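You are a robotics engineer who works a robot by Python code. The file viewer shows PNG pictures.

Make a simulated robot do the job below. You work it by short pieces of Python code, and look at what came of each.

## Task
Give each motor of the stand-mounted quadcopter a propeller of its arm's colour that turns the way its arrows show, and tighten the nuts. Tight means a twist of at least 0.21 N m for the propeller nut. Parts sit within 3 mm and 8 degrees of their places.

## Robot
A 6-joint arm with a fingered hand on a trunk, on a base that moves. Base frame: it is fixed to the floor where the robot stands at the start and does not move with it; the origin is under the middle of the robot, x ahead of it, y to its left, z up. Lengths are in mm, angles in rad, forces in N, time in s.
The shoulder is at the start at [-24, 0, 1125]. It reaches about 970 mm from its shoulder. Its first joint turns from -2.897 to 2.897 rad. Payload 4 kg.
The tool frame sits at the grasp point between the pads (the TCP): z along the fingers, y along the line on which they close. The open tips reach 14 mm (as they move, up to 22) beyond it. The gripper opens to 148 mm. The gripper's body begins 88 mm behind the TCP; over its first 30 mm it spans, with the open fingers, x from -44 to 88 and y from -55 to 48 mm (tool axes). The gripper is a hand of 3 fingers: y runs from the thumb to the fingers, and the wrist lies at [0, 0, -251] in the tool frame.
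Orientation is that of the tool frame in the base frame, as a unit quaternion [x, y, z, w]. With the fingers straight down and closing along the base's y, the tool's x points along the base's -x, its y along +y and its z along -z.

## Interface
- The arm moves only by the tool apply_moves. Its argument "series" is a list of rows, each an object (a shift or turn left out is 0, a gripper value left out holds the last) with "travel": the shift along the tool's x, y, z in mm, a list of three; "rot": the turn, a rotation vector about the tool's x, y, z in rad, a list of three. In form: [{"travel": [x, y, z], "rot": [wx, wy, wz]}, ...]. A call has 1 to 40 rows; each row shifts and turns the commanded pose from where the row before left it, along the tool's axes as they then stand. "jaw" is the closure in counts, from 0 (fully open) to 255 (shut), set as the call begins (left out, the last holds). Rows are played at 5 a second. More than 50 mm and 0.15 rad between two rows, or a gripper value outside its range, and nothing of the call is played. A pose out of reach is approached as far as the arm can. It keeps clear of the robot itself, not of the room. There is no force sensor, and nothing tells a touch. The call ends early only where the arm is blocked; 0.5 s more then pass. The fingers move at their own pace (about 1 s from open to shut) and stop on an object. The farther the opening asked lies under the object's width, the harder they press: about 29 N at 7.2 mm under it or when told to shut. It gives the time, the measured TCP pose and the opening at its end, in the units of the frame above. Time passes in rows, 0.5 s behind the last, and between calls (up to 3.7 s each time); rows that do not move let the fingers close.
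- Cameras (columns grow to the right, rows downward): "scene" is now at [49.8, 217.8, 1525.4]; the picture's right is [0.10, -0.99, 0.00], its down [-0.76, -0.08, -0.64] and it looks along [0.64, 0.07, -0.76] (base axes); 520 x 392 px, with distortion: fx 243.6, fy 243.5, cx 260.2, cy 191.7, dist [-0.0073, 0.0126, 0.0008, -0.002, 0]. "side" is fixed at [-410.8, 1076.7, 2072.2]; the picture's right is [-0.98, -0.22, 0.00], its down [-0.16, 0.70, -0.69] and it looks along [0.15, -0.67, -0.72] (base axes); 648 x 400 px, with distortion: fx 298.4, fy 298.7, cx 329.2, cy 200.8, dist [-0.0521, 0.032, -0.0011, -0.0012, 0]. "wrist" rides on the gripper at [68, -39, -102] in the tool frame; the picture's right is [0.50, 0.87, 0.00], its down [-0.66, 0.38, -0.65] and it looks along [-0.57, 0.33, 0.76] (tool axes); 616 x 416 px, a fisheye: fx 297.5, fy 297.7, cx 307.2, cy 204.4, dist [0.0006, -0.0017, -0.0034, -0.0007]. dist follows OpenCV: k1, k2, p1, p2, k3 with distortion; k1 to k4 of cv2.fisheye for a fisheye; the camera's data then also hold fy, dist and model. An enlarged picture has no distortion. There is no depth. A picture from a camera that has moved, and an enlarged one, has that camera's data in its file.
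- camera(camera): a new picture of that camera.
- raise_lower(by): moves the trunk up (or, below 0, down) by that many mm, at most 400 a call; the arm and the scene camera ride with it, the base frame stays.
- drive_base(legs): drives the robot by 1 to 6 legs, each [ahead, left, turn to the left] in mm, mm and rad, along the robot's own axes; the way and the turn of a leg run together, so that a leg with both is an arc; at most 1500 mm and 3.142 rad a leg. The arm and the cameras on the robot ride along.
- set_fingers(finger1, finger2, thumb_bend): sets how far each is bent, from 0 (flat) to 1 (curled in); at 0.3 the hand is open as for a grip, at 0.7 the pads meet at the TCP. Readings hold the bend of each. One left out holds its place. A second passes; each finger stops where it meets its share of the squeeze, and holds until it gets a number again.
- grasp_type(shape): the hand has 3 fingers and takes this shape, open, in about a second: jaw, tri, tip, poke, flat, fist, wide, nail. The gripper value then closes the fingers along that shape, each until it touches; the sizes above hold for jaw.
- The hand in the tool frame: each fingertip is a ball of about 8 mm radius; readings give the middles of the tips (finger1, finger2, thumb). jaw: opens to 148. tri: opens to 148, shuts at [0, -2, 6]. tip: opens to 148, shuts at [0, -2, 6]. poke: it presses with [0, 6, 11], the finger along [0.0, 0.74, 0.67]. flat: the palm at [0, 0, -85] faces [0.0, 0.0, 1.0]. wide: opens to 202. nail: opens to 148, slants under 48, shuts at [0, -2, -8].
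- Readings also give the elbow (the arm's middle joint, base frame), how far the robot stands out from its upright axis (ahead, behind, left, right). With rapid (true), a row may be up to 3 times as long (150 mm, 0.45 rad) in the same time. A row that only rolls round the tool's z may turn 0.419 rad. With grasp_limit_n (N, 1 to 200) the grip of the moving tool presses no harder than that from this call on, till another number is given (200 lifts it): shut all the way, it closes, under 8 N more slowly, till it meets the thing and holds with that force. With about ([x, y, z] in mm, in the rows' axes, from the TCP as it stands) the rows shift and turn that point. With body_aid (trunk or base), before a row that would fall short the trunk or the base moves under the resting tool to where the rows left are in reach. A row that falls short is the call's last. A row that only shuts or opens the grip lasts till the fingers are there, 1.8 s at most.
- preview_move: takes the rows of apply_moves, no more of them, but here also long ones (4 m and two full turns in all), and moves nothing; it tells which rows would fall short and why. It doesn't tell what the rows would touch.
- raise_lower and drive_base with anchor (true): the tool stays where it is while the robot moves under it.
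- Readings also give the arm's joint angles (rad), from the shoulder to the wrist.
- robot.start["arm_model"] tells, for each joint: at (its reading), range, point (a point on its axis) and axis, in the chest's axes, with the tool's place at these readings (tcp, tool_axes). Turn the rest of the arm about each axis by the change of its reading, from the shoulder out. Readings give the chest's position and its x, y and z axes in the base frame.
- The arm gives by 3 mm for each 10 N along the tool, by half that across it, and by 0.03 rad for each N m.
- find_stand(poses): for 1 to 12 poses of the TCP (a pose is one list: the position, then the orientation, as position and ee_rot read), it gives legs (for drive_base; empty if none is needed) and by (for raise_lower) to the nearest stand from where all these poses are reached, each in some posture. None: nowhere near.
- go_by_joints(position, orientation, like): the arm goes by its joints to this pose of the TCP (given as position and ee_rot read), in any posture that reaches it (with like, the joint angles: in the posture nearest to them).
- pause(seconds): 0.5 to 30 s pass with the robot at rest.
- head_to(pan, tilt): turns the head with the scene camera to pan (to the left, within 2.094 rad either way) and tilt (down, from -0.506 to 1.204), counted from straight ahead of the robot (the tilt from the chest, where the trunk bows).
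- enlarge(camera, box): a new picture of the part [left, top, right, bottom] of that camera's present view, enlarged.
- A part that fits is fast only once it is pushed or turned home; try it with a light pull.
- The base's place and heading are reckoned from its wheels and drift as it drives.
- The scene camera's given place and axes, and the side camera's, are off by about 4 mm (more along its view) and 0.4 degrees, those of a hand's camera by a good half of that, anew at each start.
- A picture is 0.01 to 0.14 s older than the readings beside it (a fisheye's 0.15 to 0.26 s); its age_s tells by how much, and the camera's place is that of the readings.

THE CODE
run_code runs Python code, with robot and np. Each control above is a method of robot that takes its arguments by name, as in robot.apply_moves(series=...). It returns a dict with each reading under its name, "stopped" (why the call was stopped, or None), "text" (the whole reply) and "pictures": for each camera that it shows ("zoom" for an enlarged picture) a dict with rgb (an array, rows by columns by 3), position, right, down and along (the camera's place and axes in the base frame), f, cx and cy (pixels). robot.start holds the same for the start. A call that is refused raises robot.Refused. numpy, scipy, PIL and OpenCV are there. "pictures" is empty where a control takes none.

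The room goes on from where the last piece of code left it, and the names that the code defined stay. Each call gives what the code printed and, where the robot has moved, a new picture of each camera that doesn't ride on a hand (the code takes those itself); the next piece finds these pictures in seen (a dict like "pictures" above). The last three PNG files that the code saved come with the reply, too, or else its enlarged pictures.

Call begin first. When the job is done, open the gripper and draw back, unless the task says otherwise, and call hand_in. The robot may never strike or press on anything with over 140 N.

Request:
begin()

```text
The code runs in /workdir/runs/start0.
time_s: 0.0
position: [411.2, 53.2, 1158.0]
ee_rot: [0.0, 1.0, 0.0, 0.0]
opening: 147.9
shape: jaw
bend: [0.3, 0.3, 0.3]
fingertips: [[70.9, 41.0, 6.3], [-71.4, 40.7, 5.4], [-0.2, -82.3, 5.3]]
joint angles: [-0.134, 0.035, 0.0, 1.744, -0.019, 1.23, -1.431]
elbow: [76.8, 5.4, 1488.4]
trunk travel left (down, up): [-275.0, 42.0]
robot x, y, heading: [-2.5, -2.4, -0.005]
stands out: [493.0, 278.0, 333.0, 260.0]
chest position: [-54.1, -0.6, 1128.9]
chest axes: [[0.9912, 0.0, -0.1322], [0.0, 1.0, 0.0], [0.1322, 0.0, 0.9912]]
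head pan, tilt: [0.101, 0.871]
at 0 s; pictures: scene, side
```

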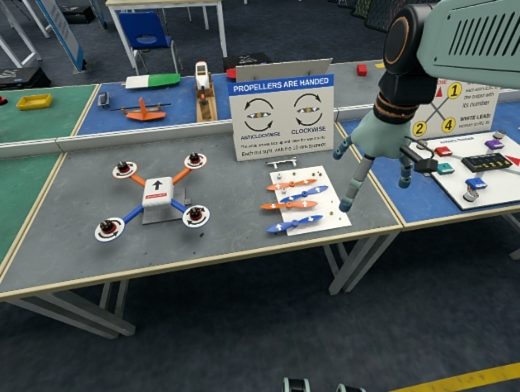

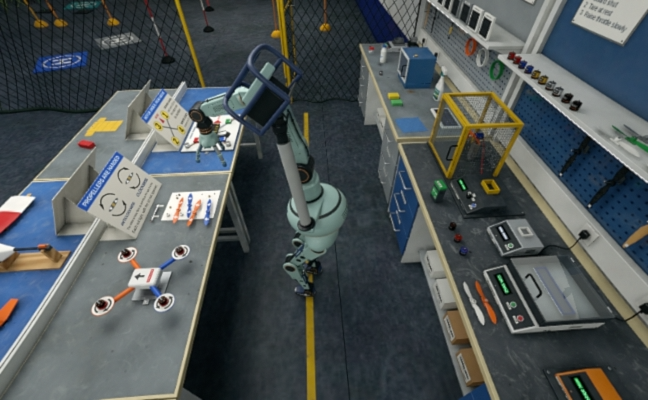

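```python
from PIL import Image
import cv2
print({k:v for k,v in robot.start.items() if k not in('pictures',)})
def save(p,name,s=1):
    im=Image.fromarray(p['rgb'] if isinstance(p,dict) else p)
    if s!=1: im=im.resize((int(im.width*s),int(im.height*s)),Image.LANCZOS)
    im.save(name)
r=robot.enlarge(camera='scene',box=[220,60,350,170]); z=r['pictures']['zoom']; print({k:v for k,v in z.items() if k!='rgb'}, z['rgb'].shape); save(z,'a.png')
r=robot.enlarge(camera='scene',box=[250,150,360,245]); z1=r['pictures']['zoom']; save(z1,'b.png')
r=robot.enlarge(camera='scene',box=[85,140,225,250]); z2=r['pictures']['zoom']; save(z2,'c.png')
```

```text
{'stopped': None, 'text': 'time_s: 0.0\nposition: [411.2, 53.2, 1158.0]\nee_rot: [0.0, 1.0, 0.0, 0.0]\nopening: 147.9\nshape: jaw\nbend: [0.3, 0.3, 0.3]\nfingertips: [[70.9, 41.0, 6.3], [-71.4, 40.7, 5.4], [-0.2, -82.3, 5.3]]\njoint angles: [-0.134, 0.035, 0.0, 1.744, -0.019, 1.23, -1.431]\nelbow: [76.8, 5.4, 1488.4]\ntrunk travel left (down, up): [-275.0, 42.0]\nrobot x, y, heading: [-2.5, -2.4, -0.005]\nstands out: [493.0, 278.0, 333.0, 260.0]\nchest position: [-54.1, -0.6, 1128.9]\nchest axes: [[0.9912, 0.0, -0.1322], [0.0, 1.0, 0.0], [0.1322, 0.0, 0.9912]]\nhead pan, tilt: [0.101, 0.871]', 'time_s': 0.0, 'position': [411.2, 53.2, 1158.0], 'ee_rot': [0.0, 1.0, 0.0, 0.0], 'opening': 147.9, 'shape': 'jaw', 'bend': [0.3, 0.3, 0.3], 'fingertips': [[70.9, 41.0, 6.3], [-71.4, 40.7, 5.4], [-0.2, -82.3, 5.3]], 'joint angles': [-0.134, 0.035, 0.0, 1.744, -0.019, 1.23, -1.431], 'elbow': [76.8, 5.4, 1488.4], 'trunk travel left (down, up)': [-275.0, 42.0], 'robot x, y, heading': [-2.5, -2.4, -0.005], 'stands out': [493.0, 278.0, 333.0, 260.0], 'chest position': [-54.1, -0.6, 1128.9], 'chest axes': [[0.9912, 0.0, -0.1322], [0.0, 1.0, 0.0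], [0.1322, 0.0, 0.9912]], 'head pan, tilt': [0.101, 0.871], 'arm_model': {'at': [-0.13387, 0.03508, 0.0, 1.74358, -0.01868, 1.23116, -1.43187], 'range': [[-2.86234, 2.86234], [-1.46608, 2.05949], [0.0, 0.0], [0.03491, 2.56563], [-2.86234, 2.86234], [-2.00713, 2.00713], [-3.00197, 3.00197]], 'point': [[30.0, 0.0, -167.5], [30.0, 0.0, 0.0], [33.9, 0.5, 112.3], [80.6, 6.8, 372.8], [195.7, 22.3, 387.2], [423.6, 53.0, 338.7], [432.8, 53.0, 269.3]], 'axis': [[0.0, 0.0, -1.0], [-0.1334, 0.9911, 0.0], [0.0, 0.0, 0.0], [-0.1334, 0.9911, 0.0], [0.9697, 0.1305, -0.2064], [-0.1372, 0.9904, -0.0183], [0.1326, 0.0, -0.9912]], 'slides': [False, False, False, False, False, False, False], 'tcp': [456.8, 53.0, 90.2], 'tool_axes': [[-0.9912, 0.0, -0.1326], [0.0, 1.0, 0.0], [0.1326, 0.0, -0.9912]]}}
{'position': array([  49.8,  217.8, 1525.4]), 'right': array([ 0.1007, -0.9949,  0.    ]), 'down': array([-0.7605, -0.077 , -0.6447]), 'along': array([ 0.6414,  0.065 , -0.7644]), 'f': 862.9, 'cx': 171.0, 'cy': 468.4, 'age_s': 0.047} (392, 520, 3)
at 0 s; pictures: a.png, b.png, c.png
```

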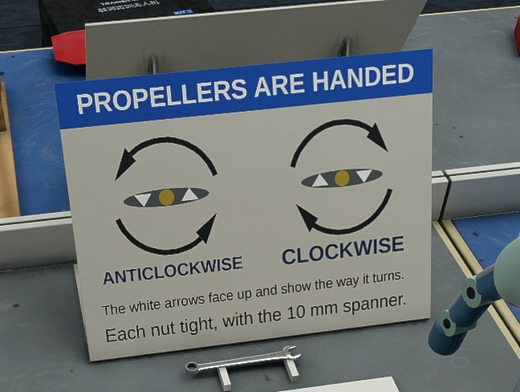

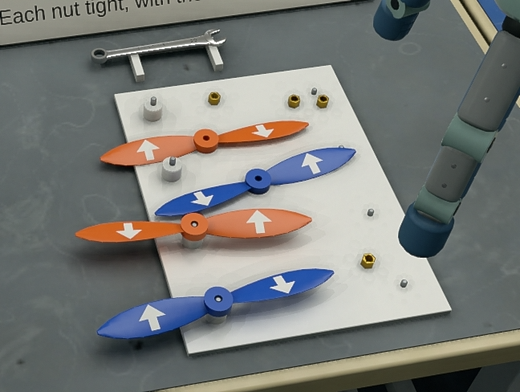

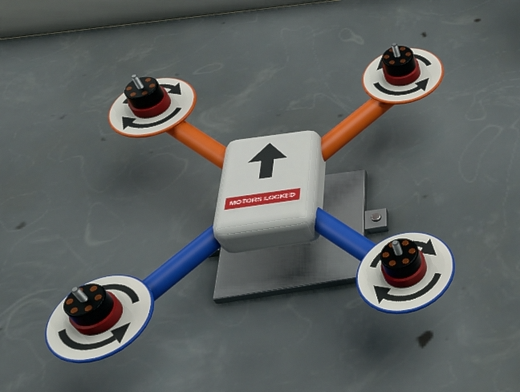

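```python
r=robot.enlarge(camera='scene',box=[258,150,348,218]); z1=r['pictures']['zoom']; save(z1,'a.png',2)
r=robot.enlarge(camera='side',box=[140,175,230,240]); z3=r['pictures']['zoom']; save(z3,'b.png',2)
r=robot.camera(camera='wrist'); w=r['pictures']['wrist']; save(w,'c.png',2); print({k:v for k,v in w.items() if k!='rgb'})
```

```text
{'position': array([ 342.2,   14.8, 1260. ]), 'right': array([-5.011e-01,  8.654e-01, -2.000e-04]), 'down': array([0.655 , 0.3793, 0.6536]), 'along': array([ 0.5657,  0.3273, -0.7569]), 'f': 297.5, 'cx': 307.2, 'cy': 204.4, 'fy': 297.7, 'dist': array([ 0.0006, -0.0017, -0.0034, -0.0007]), 'model': 'fisheye', 'age_s': 0.179}
at 0 s; pictures: a.png, b.png, c.png
```

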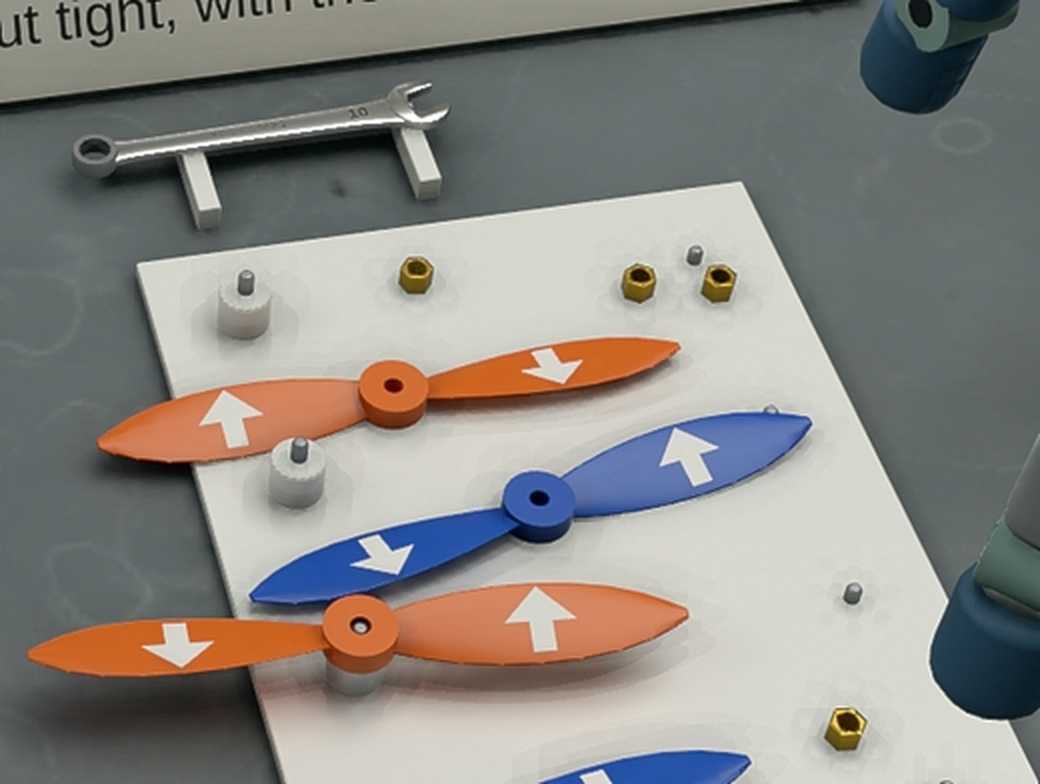

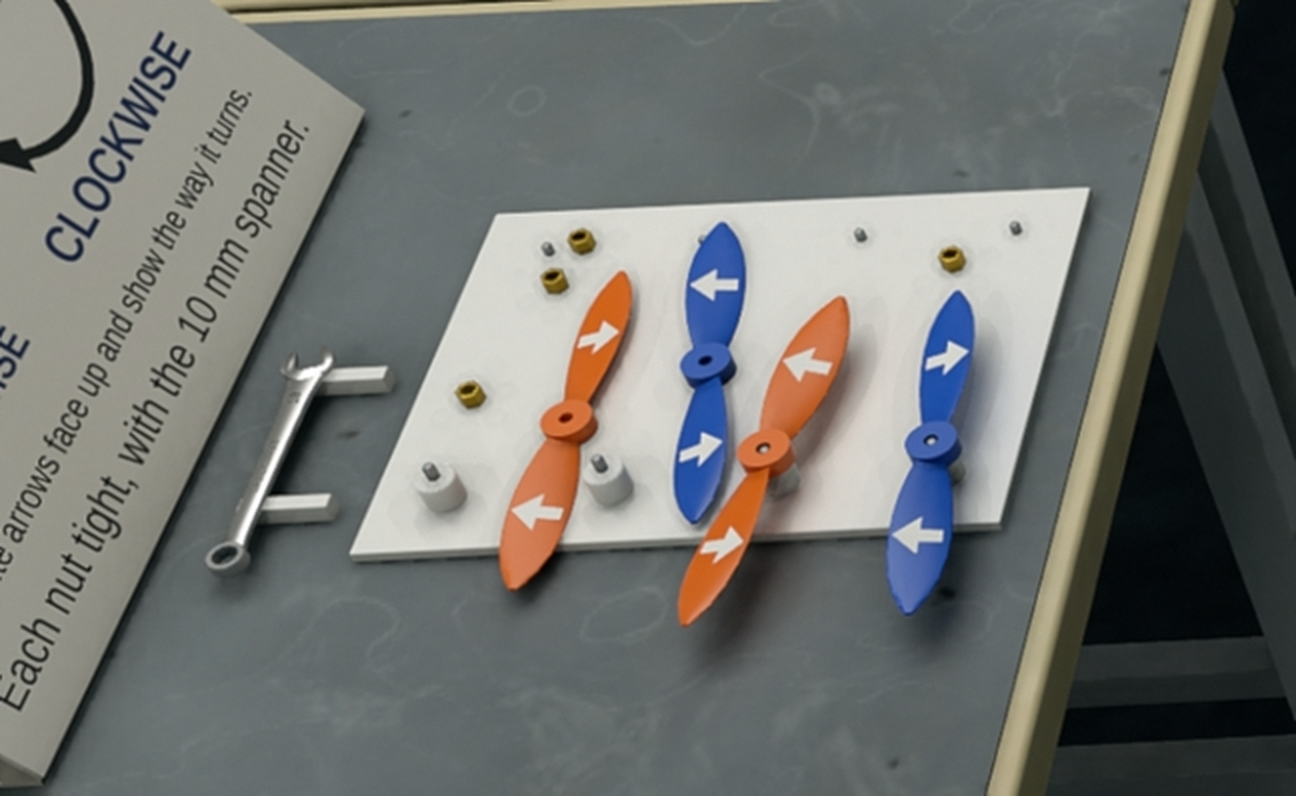

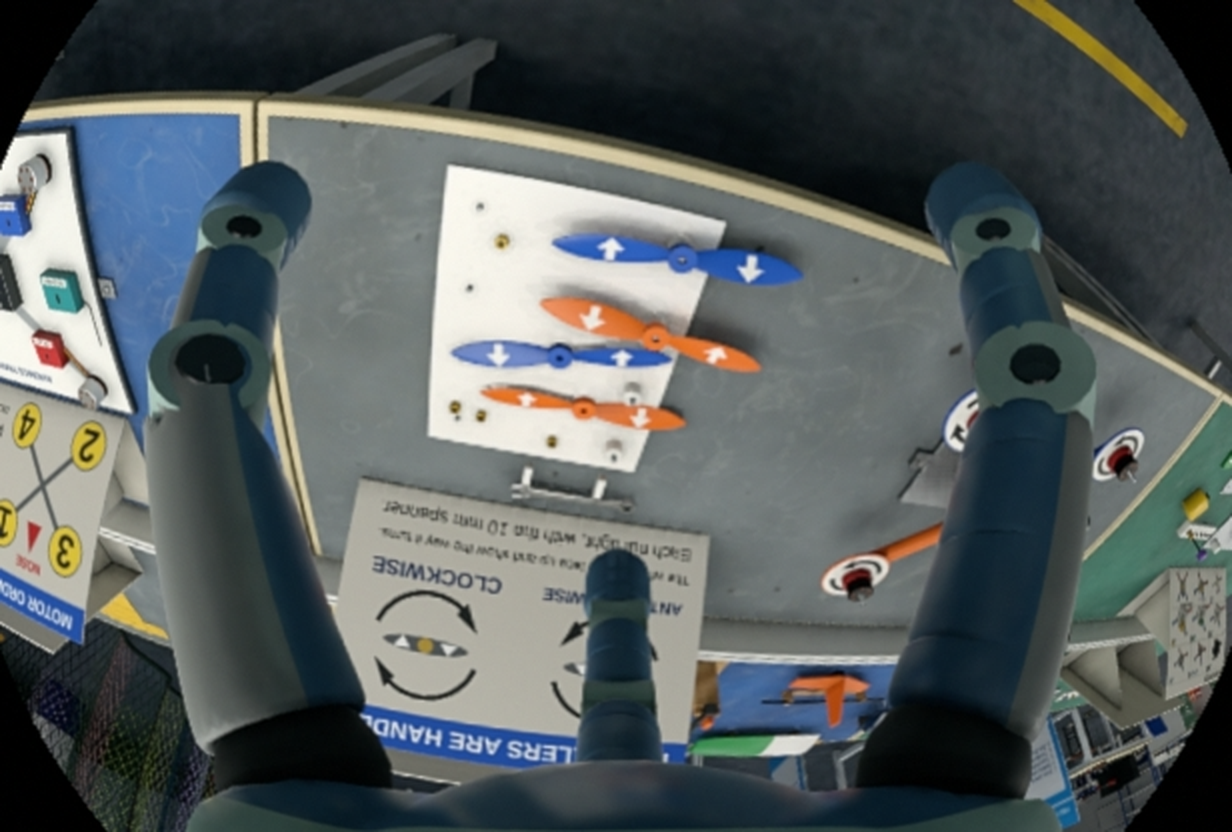

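```python
from scipy.spatial.transform import Rotation as Rot
np.set_printoptions(precision=2,suppress=True,linewidth=150)
def camR(p): return np.array([p['right'],p['down'],p['along']],float)
def ray(p,u,v):
    fx=p['f']; fy=p.get('fy',fx) or fx
    K=np.array([[fx,0,p['cx']],[0,fy,p['cy']],[0,0,1.]])
    pt=np.array([[[u,v]]],float)
    d=p.get('dist',None)
    if d is None: x,y=(u-p['cx'])/fx,(v-p['cy'])/fy
    elif p.get('model')=='fisheye': x,y=cv2.fisheye.undistortPoints(pt,K,np.array(d,float).reshape(4,1))[0,0]
    else: x,y=cv2.undistortPoints(pt,K,np.array(d,float))[0,0]
    D=camR(p).T@np.array([x,y,1.]); return np.array(p['position'],float),D/np.linalg.norm(D)
def proj(p,X):
    X=np.atleast_2d(np.array(X,float)); c=(X-np.array(p['position']))@camR(p).T
    fx=p['f']; fy=p.get('fy',fx) or fx
    K=np.array([[fx,0,p['cx']],[0,fy,p['cy']],[0,0,1.]]); d=p.get('dist',None)
    if d is None: o=np.c_[fx*c[:,0]/c[:,2]+p['cx'],fy*c[:,1]/c[:,2]+p['cy']]
    elif p.get('model')=='fisheye': o=cv2.fisheye.projectPoints(c.reshape(-1,1,3),np.zeros(3),np.zeros(3),K,np.array(d,float).reshape(4,1))[0].reshape(-1,2)
    else: o=cv2.projectPoints(c,np.zeros(3),np.zeros(3),K,np.array(d,float))[0].reshape(-1,2)
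    return o if len(o)>1 else o[0]
def onz(p,u,v,z):
    o,d=ray(p,u,v); return o+d*(z-o[2])/d[2]
def tri(obs):
    A=np.zeros((3,3));b=np.zeros(3);rs=[]
    for p,u,v in obs:
        o,d=ray(p,u,v);M=np.eye(3)-np.outer(d,d);A+=M;b+=M@o;rs.append((o,M))
    X=np.linalg.solve(A,b);return X,np.array([np.linalg.norm(M@(X-o)) for o,M in rs])
pts={'nutA':((416,268),(470,388),(552,441)),'nutB':((639,277),(554,276),(481,415)),'nutC':((719,277),(581,236),(455,407)),'nutD':((846,720),(951,254),(502,241)),
'hubOcw':((393,385),(565,418),(584,409)),'hubBccw':((539,497),(705,360),(560,356)),'hubOccw':((360,626),(763,448),(655,339)),'ring':((94,150),(226,555),(628,506)),
'brdFL':((137,263),(351,553),(635,471)),'brdFR':((741,182),(497,214),(428,436))}
for k,(a,b,c) in pts.items():
    print(k,tri([(z1,a[0]/2,a[1]/2),(z3,b[0]/2,b[1]/2),(w,c[0]/2,c[1]/2)]))
r=robot.enlarge(camera='side',box=[85,235,200,325]); z4=r['pictures']['zoom']; save(z4,'a.png',2)
save(z2,'b.png',2)
```

```text
nutA (array([728.52, 161.33, 835.47]), array([10.51,  6.93,  4.75]))
nutB (array([733.04,  85.89, 834.4 ]), array([10.91,  7.14,  5.04]))
nutC (array([735.03,  59.19, 835.41]), array([11.03,  7.32,  5.19]))
nutD (array([554.52,  30.41, 833.45]), array([9.84, 6.55, 5.1 ]))
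hubOcw (array([674.37, 168.54, 835.67]), array([10.32,  7.  ,  4.94]))
hubBccw (array([630.81, 121.23, 835.65]), array([10.18,  6.79,  4.91]))
hubOccw (array([563.36, 177.09, 850.99]), array([8.77, 6.83, 5.03]))
ring (array([774.69, 276.62, 836.86]), array([10.91,  7.29,  5.13]))
brdFL (array([728.61, 257.79, 828.87]), array([10.88,  7.62,  5.29]))
brdFR (array([791.98,  47.59, 828.06]), array([11.33,  8.27,  5.76]))
at 0 s; pictures: a.png, b.png
```

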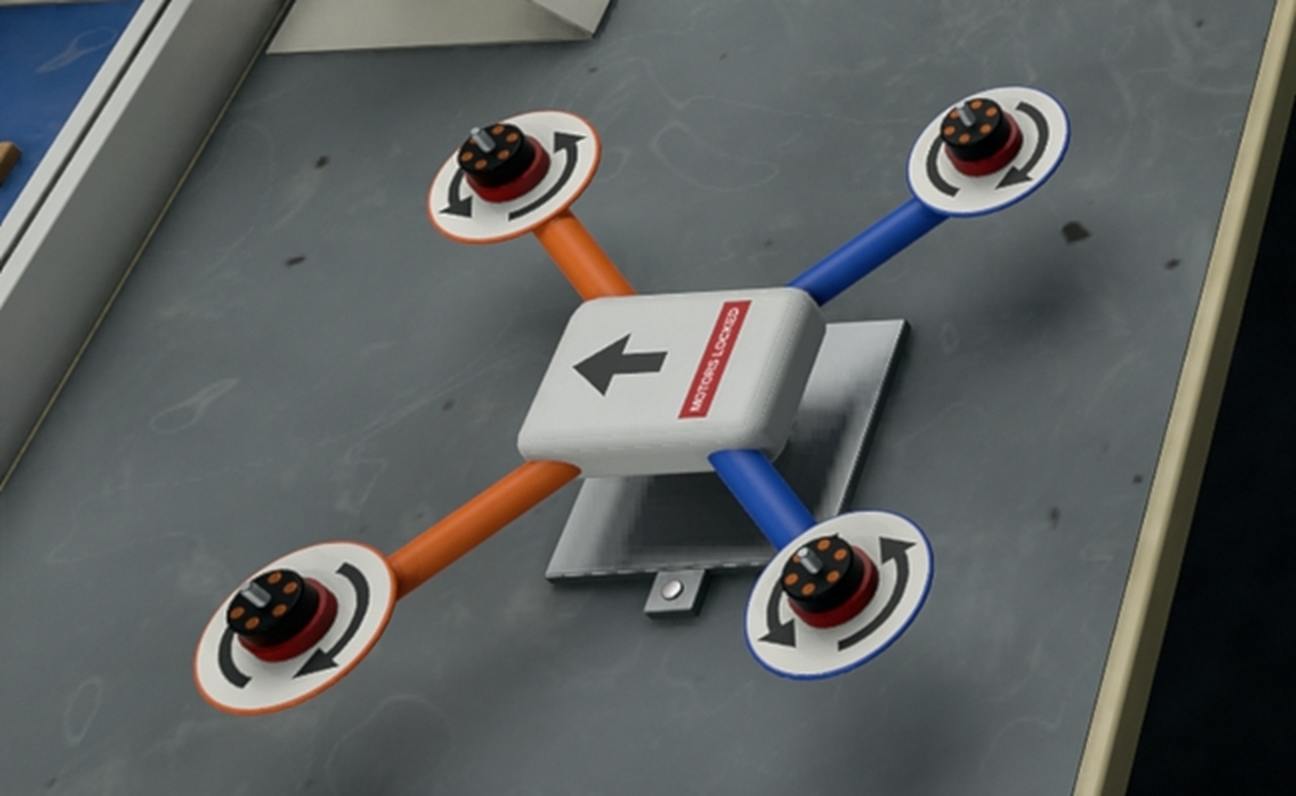

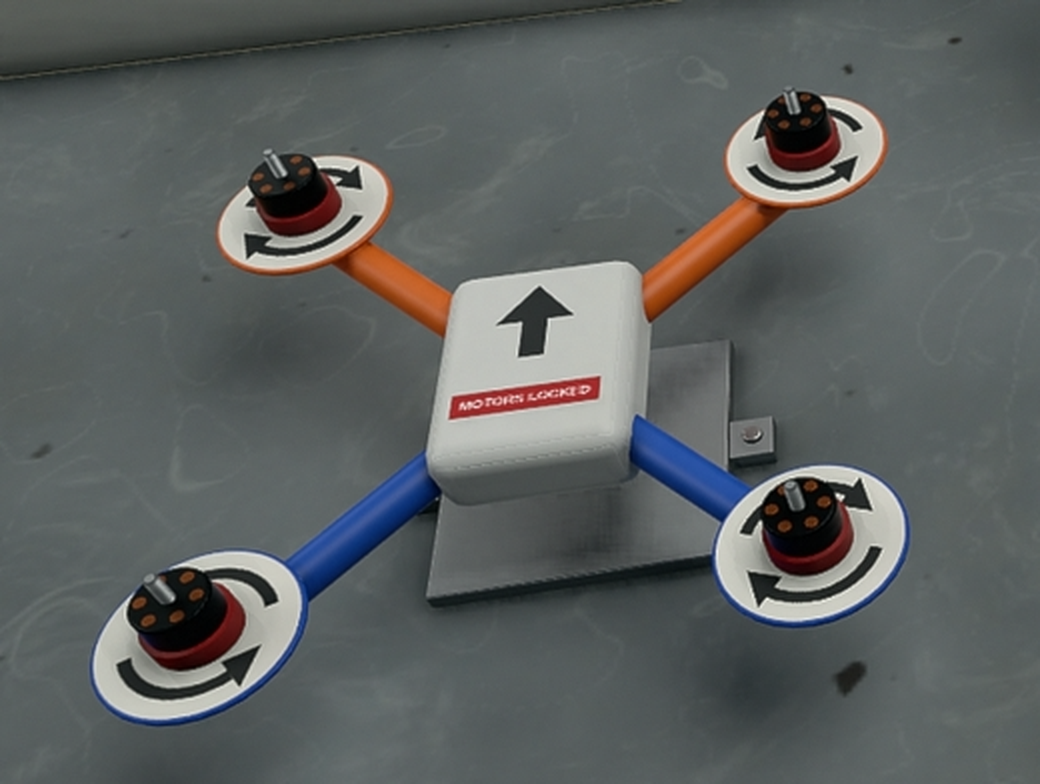

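```python
sh={'FL':((268,153),(247,591)),'FR':((789,91),(477,133)),'RL':((151,580),(803,553)),'RR':((793,487),(962,106))}
S0={}
for k,(a,b) in sh.items():
    S0[k],e=tri([(z2,a[0]/2,a[1]/2),(z4,b[0]/2,b[1]/2)]);print(k,S0[k],e)
for a,b in [('FL','FR'),('FR','RR'),('RR','RL'),('RL','FL')]: print(a,b,np.linalg.norm(S0[a]-S0[b]),S0[a]-S0[b])
for k,(a,b,c) in pts.items():
    print(k,tri([(z1,a[0]/2,a[1]/2),(z3,b[0]/2,b[1]/2)]),tri([(z1,a[0]/2,a[1]/2),(w,c[0]/2,c[1]/2)]))
sc=robot.start['pictures']['scene']
for uv in [(0,298),(200,262),(400,229)]: print(onz(sc,*uv,825))
print(robot.find_stand(poses=[list(S0[k])+[0,1,0,0] for k in S0]+[[775,220,835,0,1,0,0],[735,59,835,0,1,0,0],[554,30,835,0,1,0,0]]))
```

```text
FL [626.07 772.84 934.68] [6.27 6.27]
FR [697.57 529.7  934.62] [6.12 6.12]
RL [382.98 701.46 936.31] [4.17 4.17]
RR [455.18 458.72 933.93] [4.59 4.59]
FL FR 253.4339493340088 [-71.51 243.14   0.06]
FR RR 252.57043940064574 [242.39  70.98   0.7 ]
RR RL 253.2629987715939 [  72.21 -242.74   -2.39]
RL FL 253.35826039553368 [-243.09  -71.38    1.63]
nutA (array([745.95, 152.03, 817.98]), array([6.57, 6.57])) (array([701.61, 155.49, 867.77]), array([2.82, 2.82]))
nutB (array([752.75,  73.63, 814.42]), array([6.72, 6.72])) (array([698.32,  84.31, 874.78]), array([2.45, 2.45]))
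nutC (array([755.67,  45.63, 814.26]), array([6.78, 6.78])) (array([696.59,  59.72, 879.55]), array([2.12, 2.12]))
nutD (array([572.82,  14.78, 809.18]), array([5.18, 5.18])) (array([533.69,  32.84, 872.74]), array([1.37, 1.37]))
hubOcw (array([692.  , 158.65, 816.17]), array([5.98, 5.98])) (array([650.42, 162.14, 868.15]), array([1.52, 1.52]))
hubBccw (array([648.77, 109.66, 814.68]), array([5.69, 5.69])) (array([607.44, 117.36, 870.66]), array([0.83, 0.83]))
hubOccw (array([577.17, 167.93, 832.01]), array([4.87, 4.87])) (array([549.81, 171.36, 876.92]), array([0.89, 0.89]))
ring (array([791.99, 269.69, 820.21]), array([6.73, 6.73])) (array([749.43, 265.7 , 865.02]), array([3.12, 3.12]))
brdFL (array([746.23, 250.01, 810.24]), array([6.52, 6.52])) (array([704.32, 247.21, 859.06]), array([2.06, 2.06]))
brdFR (array([814.33,  32.93, 805.21]), array([7.15, 7.15])) (array([746.  ,  49.22, 876.13]), array([1.66, 1.66]))
[191.06 941.42 825.  ]
[342.56 430.21 825.  ]
[ 522.65 -204.28  825.  ]
{'stopped': None, 'text': 'legs: [[225.0, 300.0, 0.0]]\nby: 0.0', 'legs': [[225.0, 300.0, 0.0]], 'by': 0.0, 'pictures': {}}
at 0 s; pictures: scene, side
```

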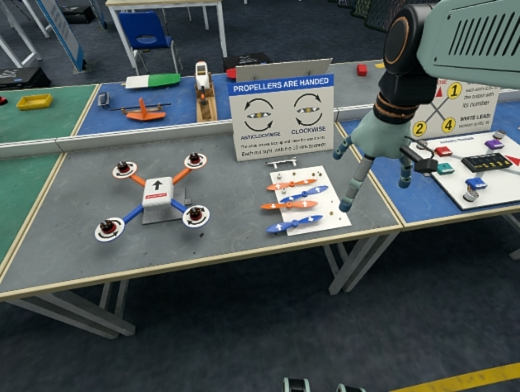

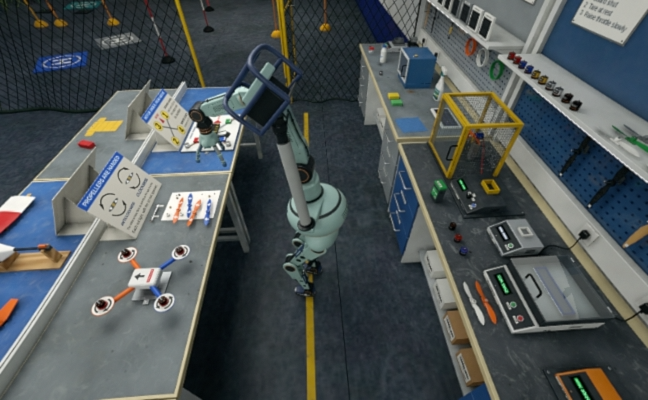

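```python
r=robot.enlarge(camera='side',box=[170,30,400,320]); save(r['pictures']['zoom'],'a.png',1.5)
r=robot.head_to(pan=0.4,tilt=1.2); print(r['text']); save(r['pictures']['scene'],'b.png',2) if r['pictures'] else None
```

```text
time_s: 1.2
position: [411.2, 53.2, 1158.0]
ee_rot: [0.0, 1.0, 0.0, 0.0]
opening: 147.9
shape: jaw
bend: [0.3, 0.3, 0.3]
fingertips: [[70.9, 41.0, 6.3], [-71.4, 40.7, 5.4], [-0.2, -82.3, 5.3]]
joint angles: [-0.134, 0.035, 0.0, 1.744, -0.019, 1.23, -1.431]
elbow: [76.8, 5.4, 1488.4]
trunk travel left (down, up): [-275.0, 42.0]
robot x, y, heading: [-2.5, -2.4, -0.005]
stands out: [493.0, 278.0, 367.0, 260.0]
chest position: [-54.0, -0.6, 1128.9]
chest axes: [[0.9912, 0.0, -0.1322], [0.0, 1.0, 0.0], [0.1322, 0.0, 0.9912]]
head pan, tilt: [0.398, 1.199]
at 1 s; pictures: scene, side, a.png
```

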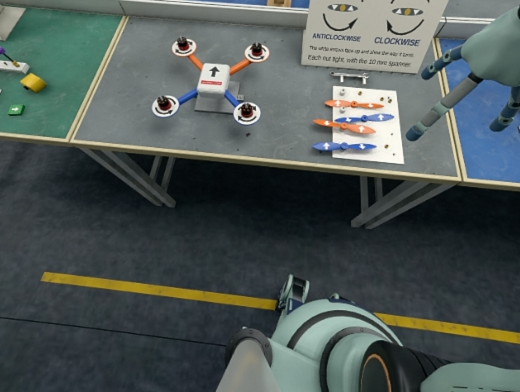

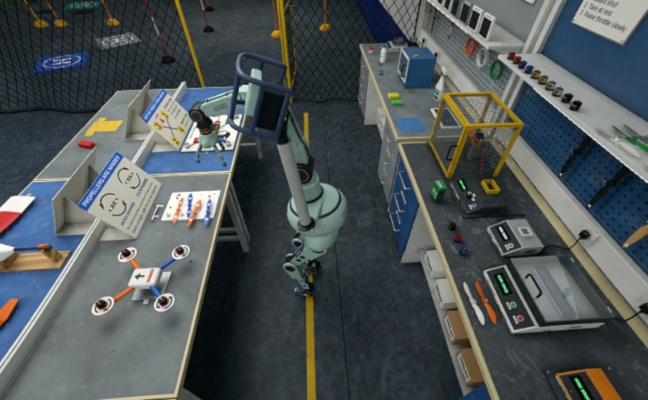

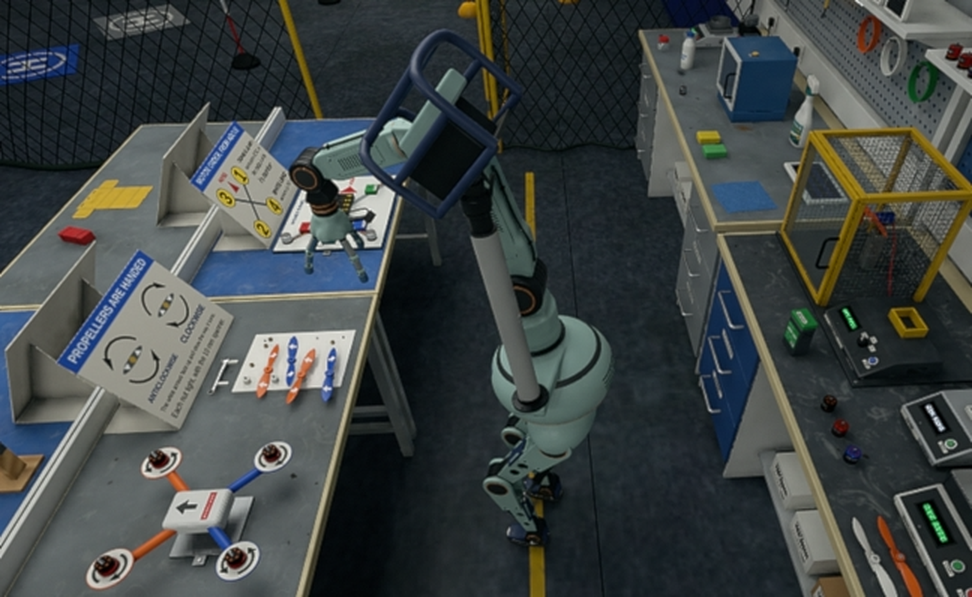

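```python
sc=seen['scene']; print({k:v for k,v in sc.items() if k!='rgb'})
for z in (750,850,950): print(z,[onz(sc,*uv,z) for uv in [(330,298),(275,335),(390,325),(77,143),(460,182)]])
print(onz(sc,295,277,30))
r=robot.enlarge(camera='scene',box=[220,260,440,392]); save(r['pictures']['zoom'],'a.png',1.5)
am=robot.start['arm_model']
P=np.array(am['point']);AX=np.array(am['axis']);Q0=np.array(am['at']);RNG=np.array(am['range'])
def fk(q):
    R=np.eye(3);t=np.zeros(3)
    for i in range(7):
        if np.linalg.norm(AX[i])<.5: continue
        Ri=Rot.from_rotvec(AX[i]/np.linalg.norm(AX[i])*(q[i]-Q0[i])).as_matrix()
        ti=P[i]-Ri@P[i]; t=R@ti+t; R=R@Ri
    return R@np.array(am['tcp'])+t, R@np.array(am['tool_axes']).T
print(fk(Q0))
for by in (0,):
    print(robot.find_stand(poses=[[626,773,930,0,1,0,0]])['text'])
    print(robot.find_stand(poses=[[775,220,850,0,1,0,0],[735,59,850,0,1,0,0]])['text'])
```

```text
{'position': array([  24.3,  231.9, 1503.1]), 'right': array([ 0.39, -0.92,  0.  ]), 'down': array([-0.86, -0.36, -0.36]), 'along': array([ 0.33,  0.14, -0.93]), 'f': 243.6, 'cx': 260.2, 'cy': 191.7, 'fy': 243.5, 'dist': array([-0.01,  0.01,  0.  , -0.  ,  0.  ]), 'model': 'radial', 'age_s': 0.029}
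750 [array([ 73.33,  37.09, 750.  ]), array([-72.15, 147.48, 750.  ]), array([  72.12, -134.36,  750.  ]), array([ 213.83, 1023.65,  750.  ]), array([ 590.05, -263.97,  750.  ])]
850 [array([ 66.82,  62.95, 850.  ]), array([-59.34, 158.69, 850.  ]), array([ 65.77, -85.73, 850.  ]), array([188.66, 918.52, 850.  ]), array([ 514.93, -198.13,  850.  ])]
950 [array([ 60.31,  88.82, 950.  ]), array([-46.53, 169.9 , 950.  ]), array([ 59.42, -37.09, 950.  ]), array([163.5 , 813.39, 950.  ]), array([ 439.81, -132.28,  950.  ])]
[148.6   67.97  30.  ]
(array([456.8,  53. ,  90.2]), array([[-0.99,  0.  ,  0.13],
       [ 0.  ,  1.  ,  0.  ],
       [-0.13,  0.  , -0.99]]))
legs: [[225.0, 375.0, 0.0]]
by: 0.0
legs: [[225.0, 150.0, 0.0]]
by: 0.0
at 1 s; pictures: scene, side, a.png
```

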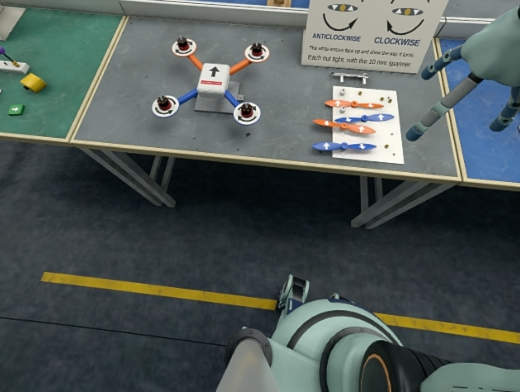

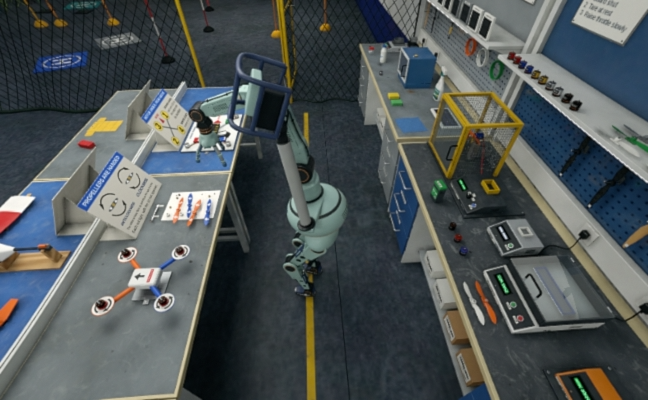

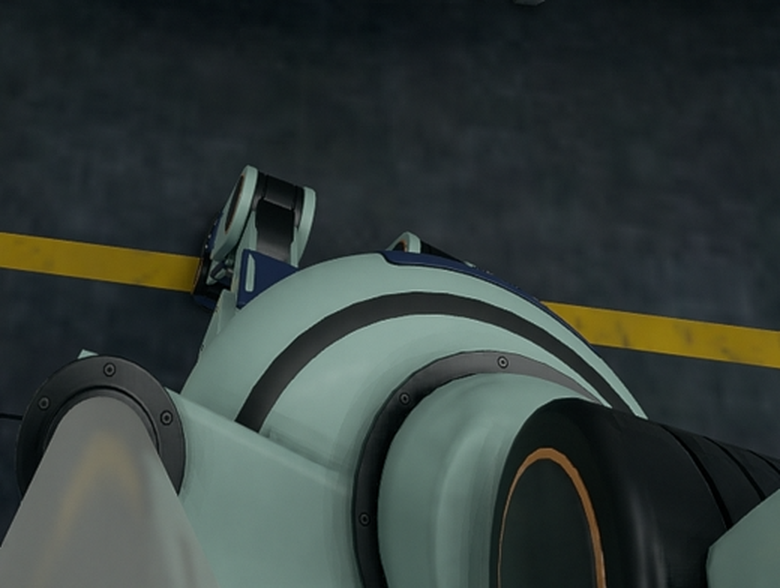

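```python
r=robot.drive_base(legs=[[0,0,0.288],[0,215,0],[220,0,0]]); print(r['text'])
r=robot.head_to(pan=0.0,tilt=1.2)
```

```text
time_s: 5.8
position: [531.8, 425.0, 1157.5]
ee_rot: [-0.134, 0.991, 0.0, -0.002]
opening: 147.9
shape: jaw
bend: [0.3, 0.3, 0.3]
fingertips: [[70.9, 41.0, 6.3], [-71.4, 40.7, 5.4], [-0.2, -82.3, 5.3]]
joint angles: [-0.134, 0.037, 0.0, 1.744, -0.019, 1.232, -1.433]
elbow: [216.5, 289.3, 1487.6]
trunk travel left (down, up): [-275.0, 42.0]
robot x, y, heading: [146.0, 265.3, 0.271]
stands out: [496.0, 276.0, 367.0, 260.0]
chest position: [97.4, 252.5, 1130.2]
chest axes: [[0.9554, 0.2628, -0.1348], [-0.2652, 0.9642, 0.0], [0.13, 0.0358, 0.9909]]
head pan, tilt: [0.398, 1.199]
at 7 s; pictures: scene, side
```

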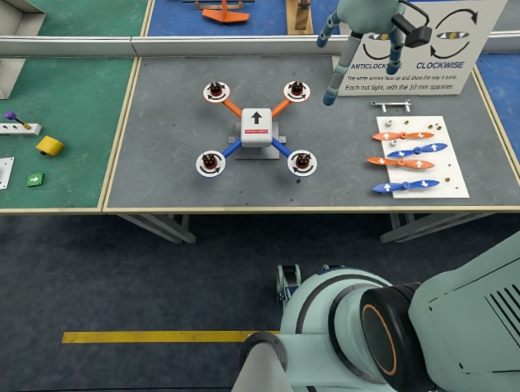

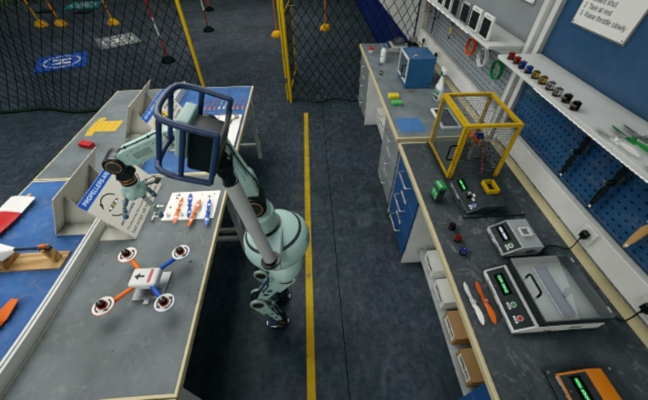

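```python
sc=seen['scene']
a=onz(sc,340,212,850);b=onz(sc,340,268,850);print(a,b,np.linalg.norm(a-b))
r=robot.drive_base(legs=[[90,0,0]]); print(r['text'])
for k,p in {'FL':[626,773,940],'FR':[697,530,940],'RL':[383,701,940],'RR':[455,459,940],'span':[775,220,850],'nutC':[735,59,850],'nutD':[554,30,850],'FLhi':[626,773,1040]}.items():
    print(k,robot.find_stand(poses=[p+[0,1,0,0]])['text'].replace('\n',' '))
```

```text
[365.45 311.21 850.  ] [216.59 288.53 850.  ] 150.57818335590184
time_s: 8.7
position: [613.2, 447.4, 1158.7]
ee_rot: [-0.135, 0.991, 0.0, 0.0]
opening: 147.9
shape: jaw
bend: [0.3, 0.3, 0.3]
fingertips: [[70.9, 41.0, 6.3], [-71.4, 40.7, 5.4], [-0.2, -82.3, 5.3]]
joint angles: [-0.134, 0.035, 0.0, 1.744, -0.019, 1.232, -1.431]
elbow: [300.5, 312.4, 1488.1]
trunk travel left (down, up): [-275.0, 42.0]
robot x, y, heading: [231.4, 286.9, 0.265]
stands out: [493.0, 278.0, 335.0, 260.0]
chest position: [180.1, 273.6, 1128.9]
chest axes: [[0.9557, 0.2633, -0.1317], [-0.2656, 0.9641, 0.0], [0.127, 0.035, 0.9913]]
head pan, tilt: [0.0, 1.199]
FL legs: [[0.0, 150.0, 0.0]] by: 0.0
FR legs: [] by: 0.0
RL legs: [] by: 0.0
RR legs: [] by: 0.0
span legs: [] by: 0.0
nutC legs: [] by: 0.0
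nutD legs: [] by: 0.0
FLhi legs: [[0.0, 225.0, 0.0]] by: 0.0
at 9 s; pictures: scene, side
```

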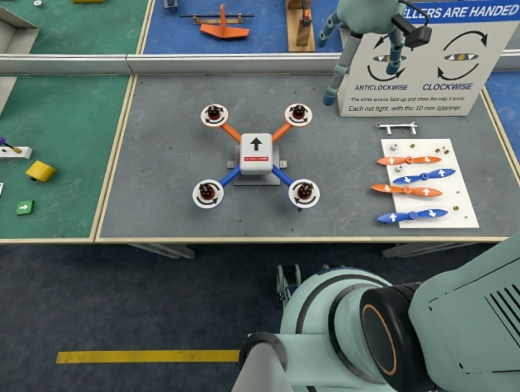

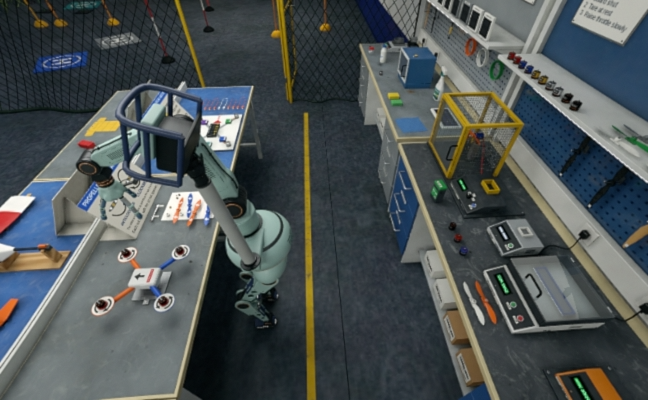

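```python
last=r
def pose(r=None):
    r=r or last
    return np.array(r['position'],float),Rot.from_quat(r['ee_rot'])
def Rdown(yaw): return Rot.from_euler('z',yaw)*Rot.from_quat([0,1,0,0])
def prev(p,R):
    p0,R0=pose()
    return robot.preview_move(series=[{'travel':list(R0.inv().apply(np.array(p)-p0)),'rot':list((R0.inv()*R).as_rotvec())}])['text']
for p in ([626,773,1040],[626,773,940],[383,701,1040],[383,701,940],[455,459,940]):
    print(p,prev(p,Rdown(0.27)))
```

```text
[626, 773, 1040] every row is in reach
fingertips at the last pose, as now bent (base frame): [[548.0, 794.0, 1034.0], [685.0, 832.0, 1034.0], [649.0, 694.0, 1034.0]]
[626, 773, 940] every row is in reach
fingertips at the last pose, as now bent (base frame): [[548.0, 794.0, 934.0], [685.0, 832.0, 934.0], [649.0, 694.0, 934.0]]
[383, 701, 1040] would fall short: row 1 (row 1: the arm would meet the robot's body; short by 62.0 mm and 0.0 rad; another posture of the arm reaches the last pose; with body_aid the robot looks for a place from which the rows are in reach)
fingertips at the last pose, as now bent (base frame): [[305.0, 722.0, 1034.0], [441.0, 760.0, 1034.0], [406.0, 623.0, 1034.0]]
[383, 701, 940] every row is in reach
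fingertips at the last pose, as now bent (base frame): [[305.0, 722.0, 934.0], [441.0, 760.0, 934.0], [406.0, 623.0, 934.0]]
[455, 459, 940] every row is in reach
fingertips at the last pose, as now bent (base frame): [[376.0, 480.0, 934.0], [513.0, 518.0, 934.0], [477.0, 380.0, 934.0]]
at 9 s; pictures: scene, side
```

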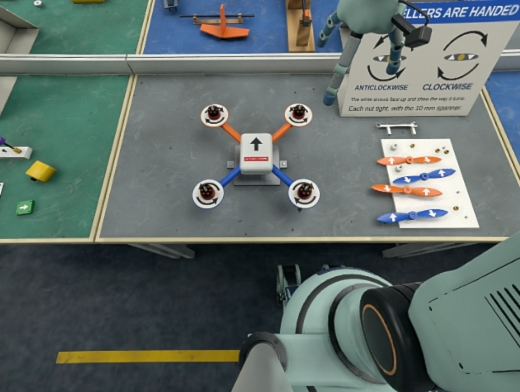

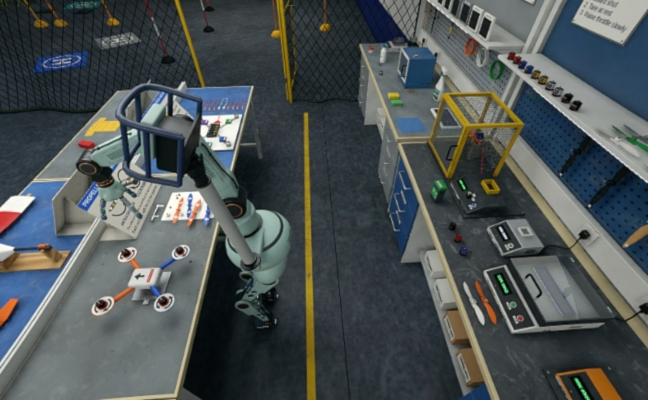

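```python
last=robot.drive_base(legs=[[0,20,0],[0,0,0.3]]); print(last['text'])
last=robot.head_to(pan=-0.35,tilt=1.15)
for p in ([626,773,1040],[626,773,940],[383,701,1040],[383,701,940],[330,750,960],[580,840,960],[455,459,940],[775,220,850],[735,59,850],[735,59,1000],[554,30,850]):
    print(p,prev(p,Rdown(0.27)).split('\n')[0])
```

```text
time_s: 10.7
position: [543.0, 573.6, 1159.4]
ee_rot: [-0.282, 0.959, 0.0, 0.001]
opening: 147.9
shape: jaw
bend: [0.3, 0.3, 0.3]
fingertips: [[70.9, 41.0, 6.3], [-71.4, 40.7, 5.4], [-0.2, -82.3, 5.3]]
joint angles: [-0.134, 0.035, 0.0, 1.744, -0.019, 1.23, -1.431]
elbow: [287.1, 350.9, 1489.2]
trunk travel left (down, up): [-275.0, 42.0]
robot x, y, heading: [229.1, 306.2, 0.575]
stands out: [493.0, 278.0, 335.0, 260.0]
chest position: [181.1, 277.2, 1129.7]
chest axes: [[0.8326, 0.5379, -0.1323], [-0.5426, 0.84, -0.0001], [0.1111, 0.0719, 0.9912]]
head pan, tilt: [0.0, 1.199]
[626, 773, 1040] every row is in reach
[626, 773, 940] every row is in reach
[383, 701, 1040] every row is in reach
[383, 701, 940] every row is in reach
[330, 750, 960] every row is in reach
[580, 840, 960] every row is in reach
[455, 459, 940] every row is in reach
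[775, 220, 850] every row is in reach
[735, 59, 850] every row is in reach
[735, 59, 1000] every row is in reach
[554, 30, 850] every row is in reach
at 12 s; pictures: scene, side
```

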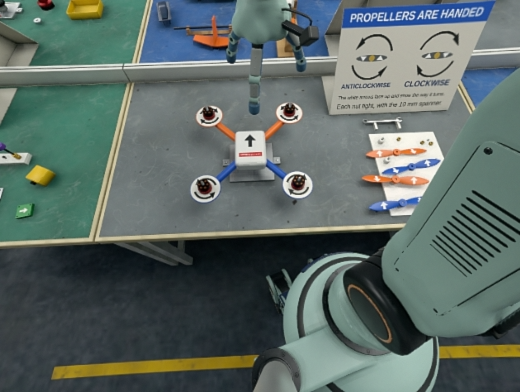

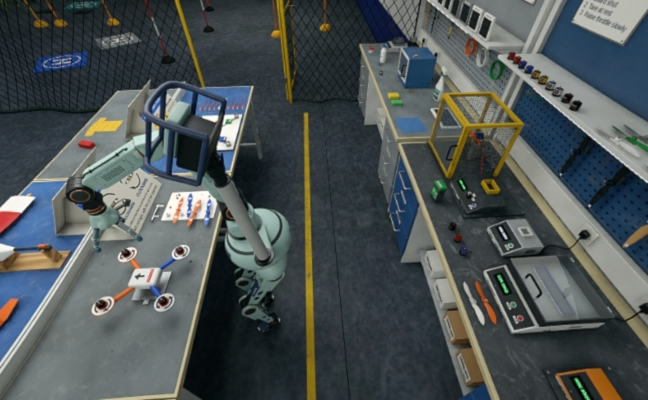

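```python
def zoomat(cam,X,half,base=None):
    p=base or robot.camera(camera=cam)['pictures'][cam]
    u,v=proj(p,X); H,W=p['rgb'].shape[:2]; hw=half; hh=half*H/W
    u=np.clip(u,hw,W-hw);v=np.clip(v,hh,H-hh)
    return robot.enlarge(camera=cam,box=[int(round(u-hw)),int(round(v-hh)),int(round(u+hw)),int(round(v+hh))])['pictures']['zoom']
def tile(ims,name,cols=2,s=1):
    ims=[i['rgb'] if isinstance(i,dict) else i for i in ims]
    h=max(i.shape[0] for i in ims);w=max(i.shape[1] for i in ims);rows=(len(ims)+cols-1)//cols
    o=np.zeros((rows*h,cols*w,3),np.uint8)
    for k,i in enumerate(ims): o[k//cols*h:k//cols*h+i.shape[0],k%cols*w:k%cols*w+i.shape[1]]=i
    save(o,name,s)
def jaw(j,n=1,**k):
    global last
    last=robot.apply_moves(series=[{}]*n,jaw=int(j),**k); return last
def wcam(): return robot.camera(camera='wrist')['pictures']['wrist']
out={}
for shp in ('tip','nail','jaw'):
    last=robot.grasp_type(shape=shp); ims=[]
    for j in (150,200,220,235,255):
        r=jaw(j); print(shp,j,r['opening'],r['bend'],r['fingertips'])
        if j in(200,235,255): ims.append(wcam()); ims.append(zoomat('scene',r['position'],45))
    out[shp]=ims
tile(out['tip'],'a.png',2);tile(out['nail'],'b.png',2);tile(out['jaw'],'c.png',2)
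```

```text
tip 150 61.9 [0.54, 0.54, 0.53] [[33.0, 19.1, 5.4], [-33.4, 18.8, 5.7], [-0.5, -39.2, 6.0]]
tip 200 31.3 [0.62, 0.62, 0.62] [[20.6, 12.3, 6.2], [-20.0, 12.3, 5.6], [0.2, -23.9, 5.8]]
tip 220 20.6 [0.68, 0.68, 0.65] [[12.1, 7.2, 3.6], [-12.2, 7.0, 3.7], [0.4, -14.5, 4.2]]
tip 235 10.9 [0.68, 0.68, 0.67] [[9.4, 6.2, 4.8], [-9.7, 5.2, 5.1], [0.4, -13.8, 5.4]]
tip 255 0.2 [0.71, 0.71, 0.71] [[4.9, 2.8, 4.8], [-5.5, 2.8, 5.2], [-0.2, -5.1, 5.2]]
nail 150 59.5 [0.6, 0.6, 0.5] [[27.0, 14.8, -2.0], [-27.1, 15.2, -2.1], [1.1, -33.3, -0.4]]
nail 200 31.1 [0.68, 0.68, 0.55] [[18.9, 11.1, -9.0], [-18.9, 11.3, -9.1], [0.5, -24.2, -7.6]]
nail 220 19.5 [0.72, 0.72, 0.58] [[12.5, 7.2, -9.9], [-12.8, 7.1, -10.5], [0.2, -17.5, -8.8]]
nail 235 10.8 [0.74, 0.74, 0.61] [[8.8, 5.1, -11.2], [-8.7, 5.5, -9.7], [-0.1, -12.5, -9.5]]
nail 255 0.0 [0.75, 0.75, 0.65] [[6.9, 5.0, -7.9], [-6.5, 3.8, -7.7], [0.0, -6.1, -7.6]]
jaw 150 58.8 [0.54, 0.54, 0.54] [[31.8, 17.8, 6.1], [-31.9, 18.9, 6.3], [-0.6, -38.0, 5.7]]
jaw 200 31.6 [0.62, 0.62, 0.61] [[19.6, 10.4, 5.7], [-19.9, 10.8, 5.8], [-0.2, -22.4, 5.5]]
jaw 220 19.1 [0.66, 0.66, 0.64] [[13.3, 8.0, 4.6], [-13.6, 8.0, 5.2], [-0.7, -17.0, 5.1]]
jaw 235 10.5 [0.67, 0.68, 0.67] [[10.9, 7.5, 5.4], [-11.2, 6.1, 5.7], [-0.5, -14.3, 5.1]]
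jaw 255 0.2 [0.7, 0.7, 0.7] [[5.6, 4.2, 6.8], [-5.5, 3.7, 6.1], [-0.4, -6.2, 6.0]]
at 34 s; pictures: scene, side, a.png, b.png, c.png
```

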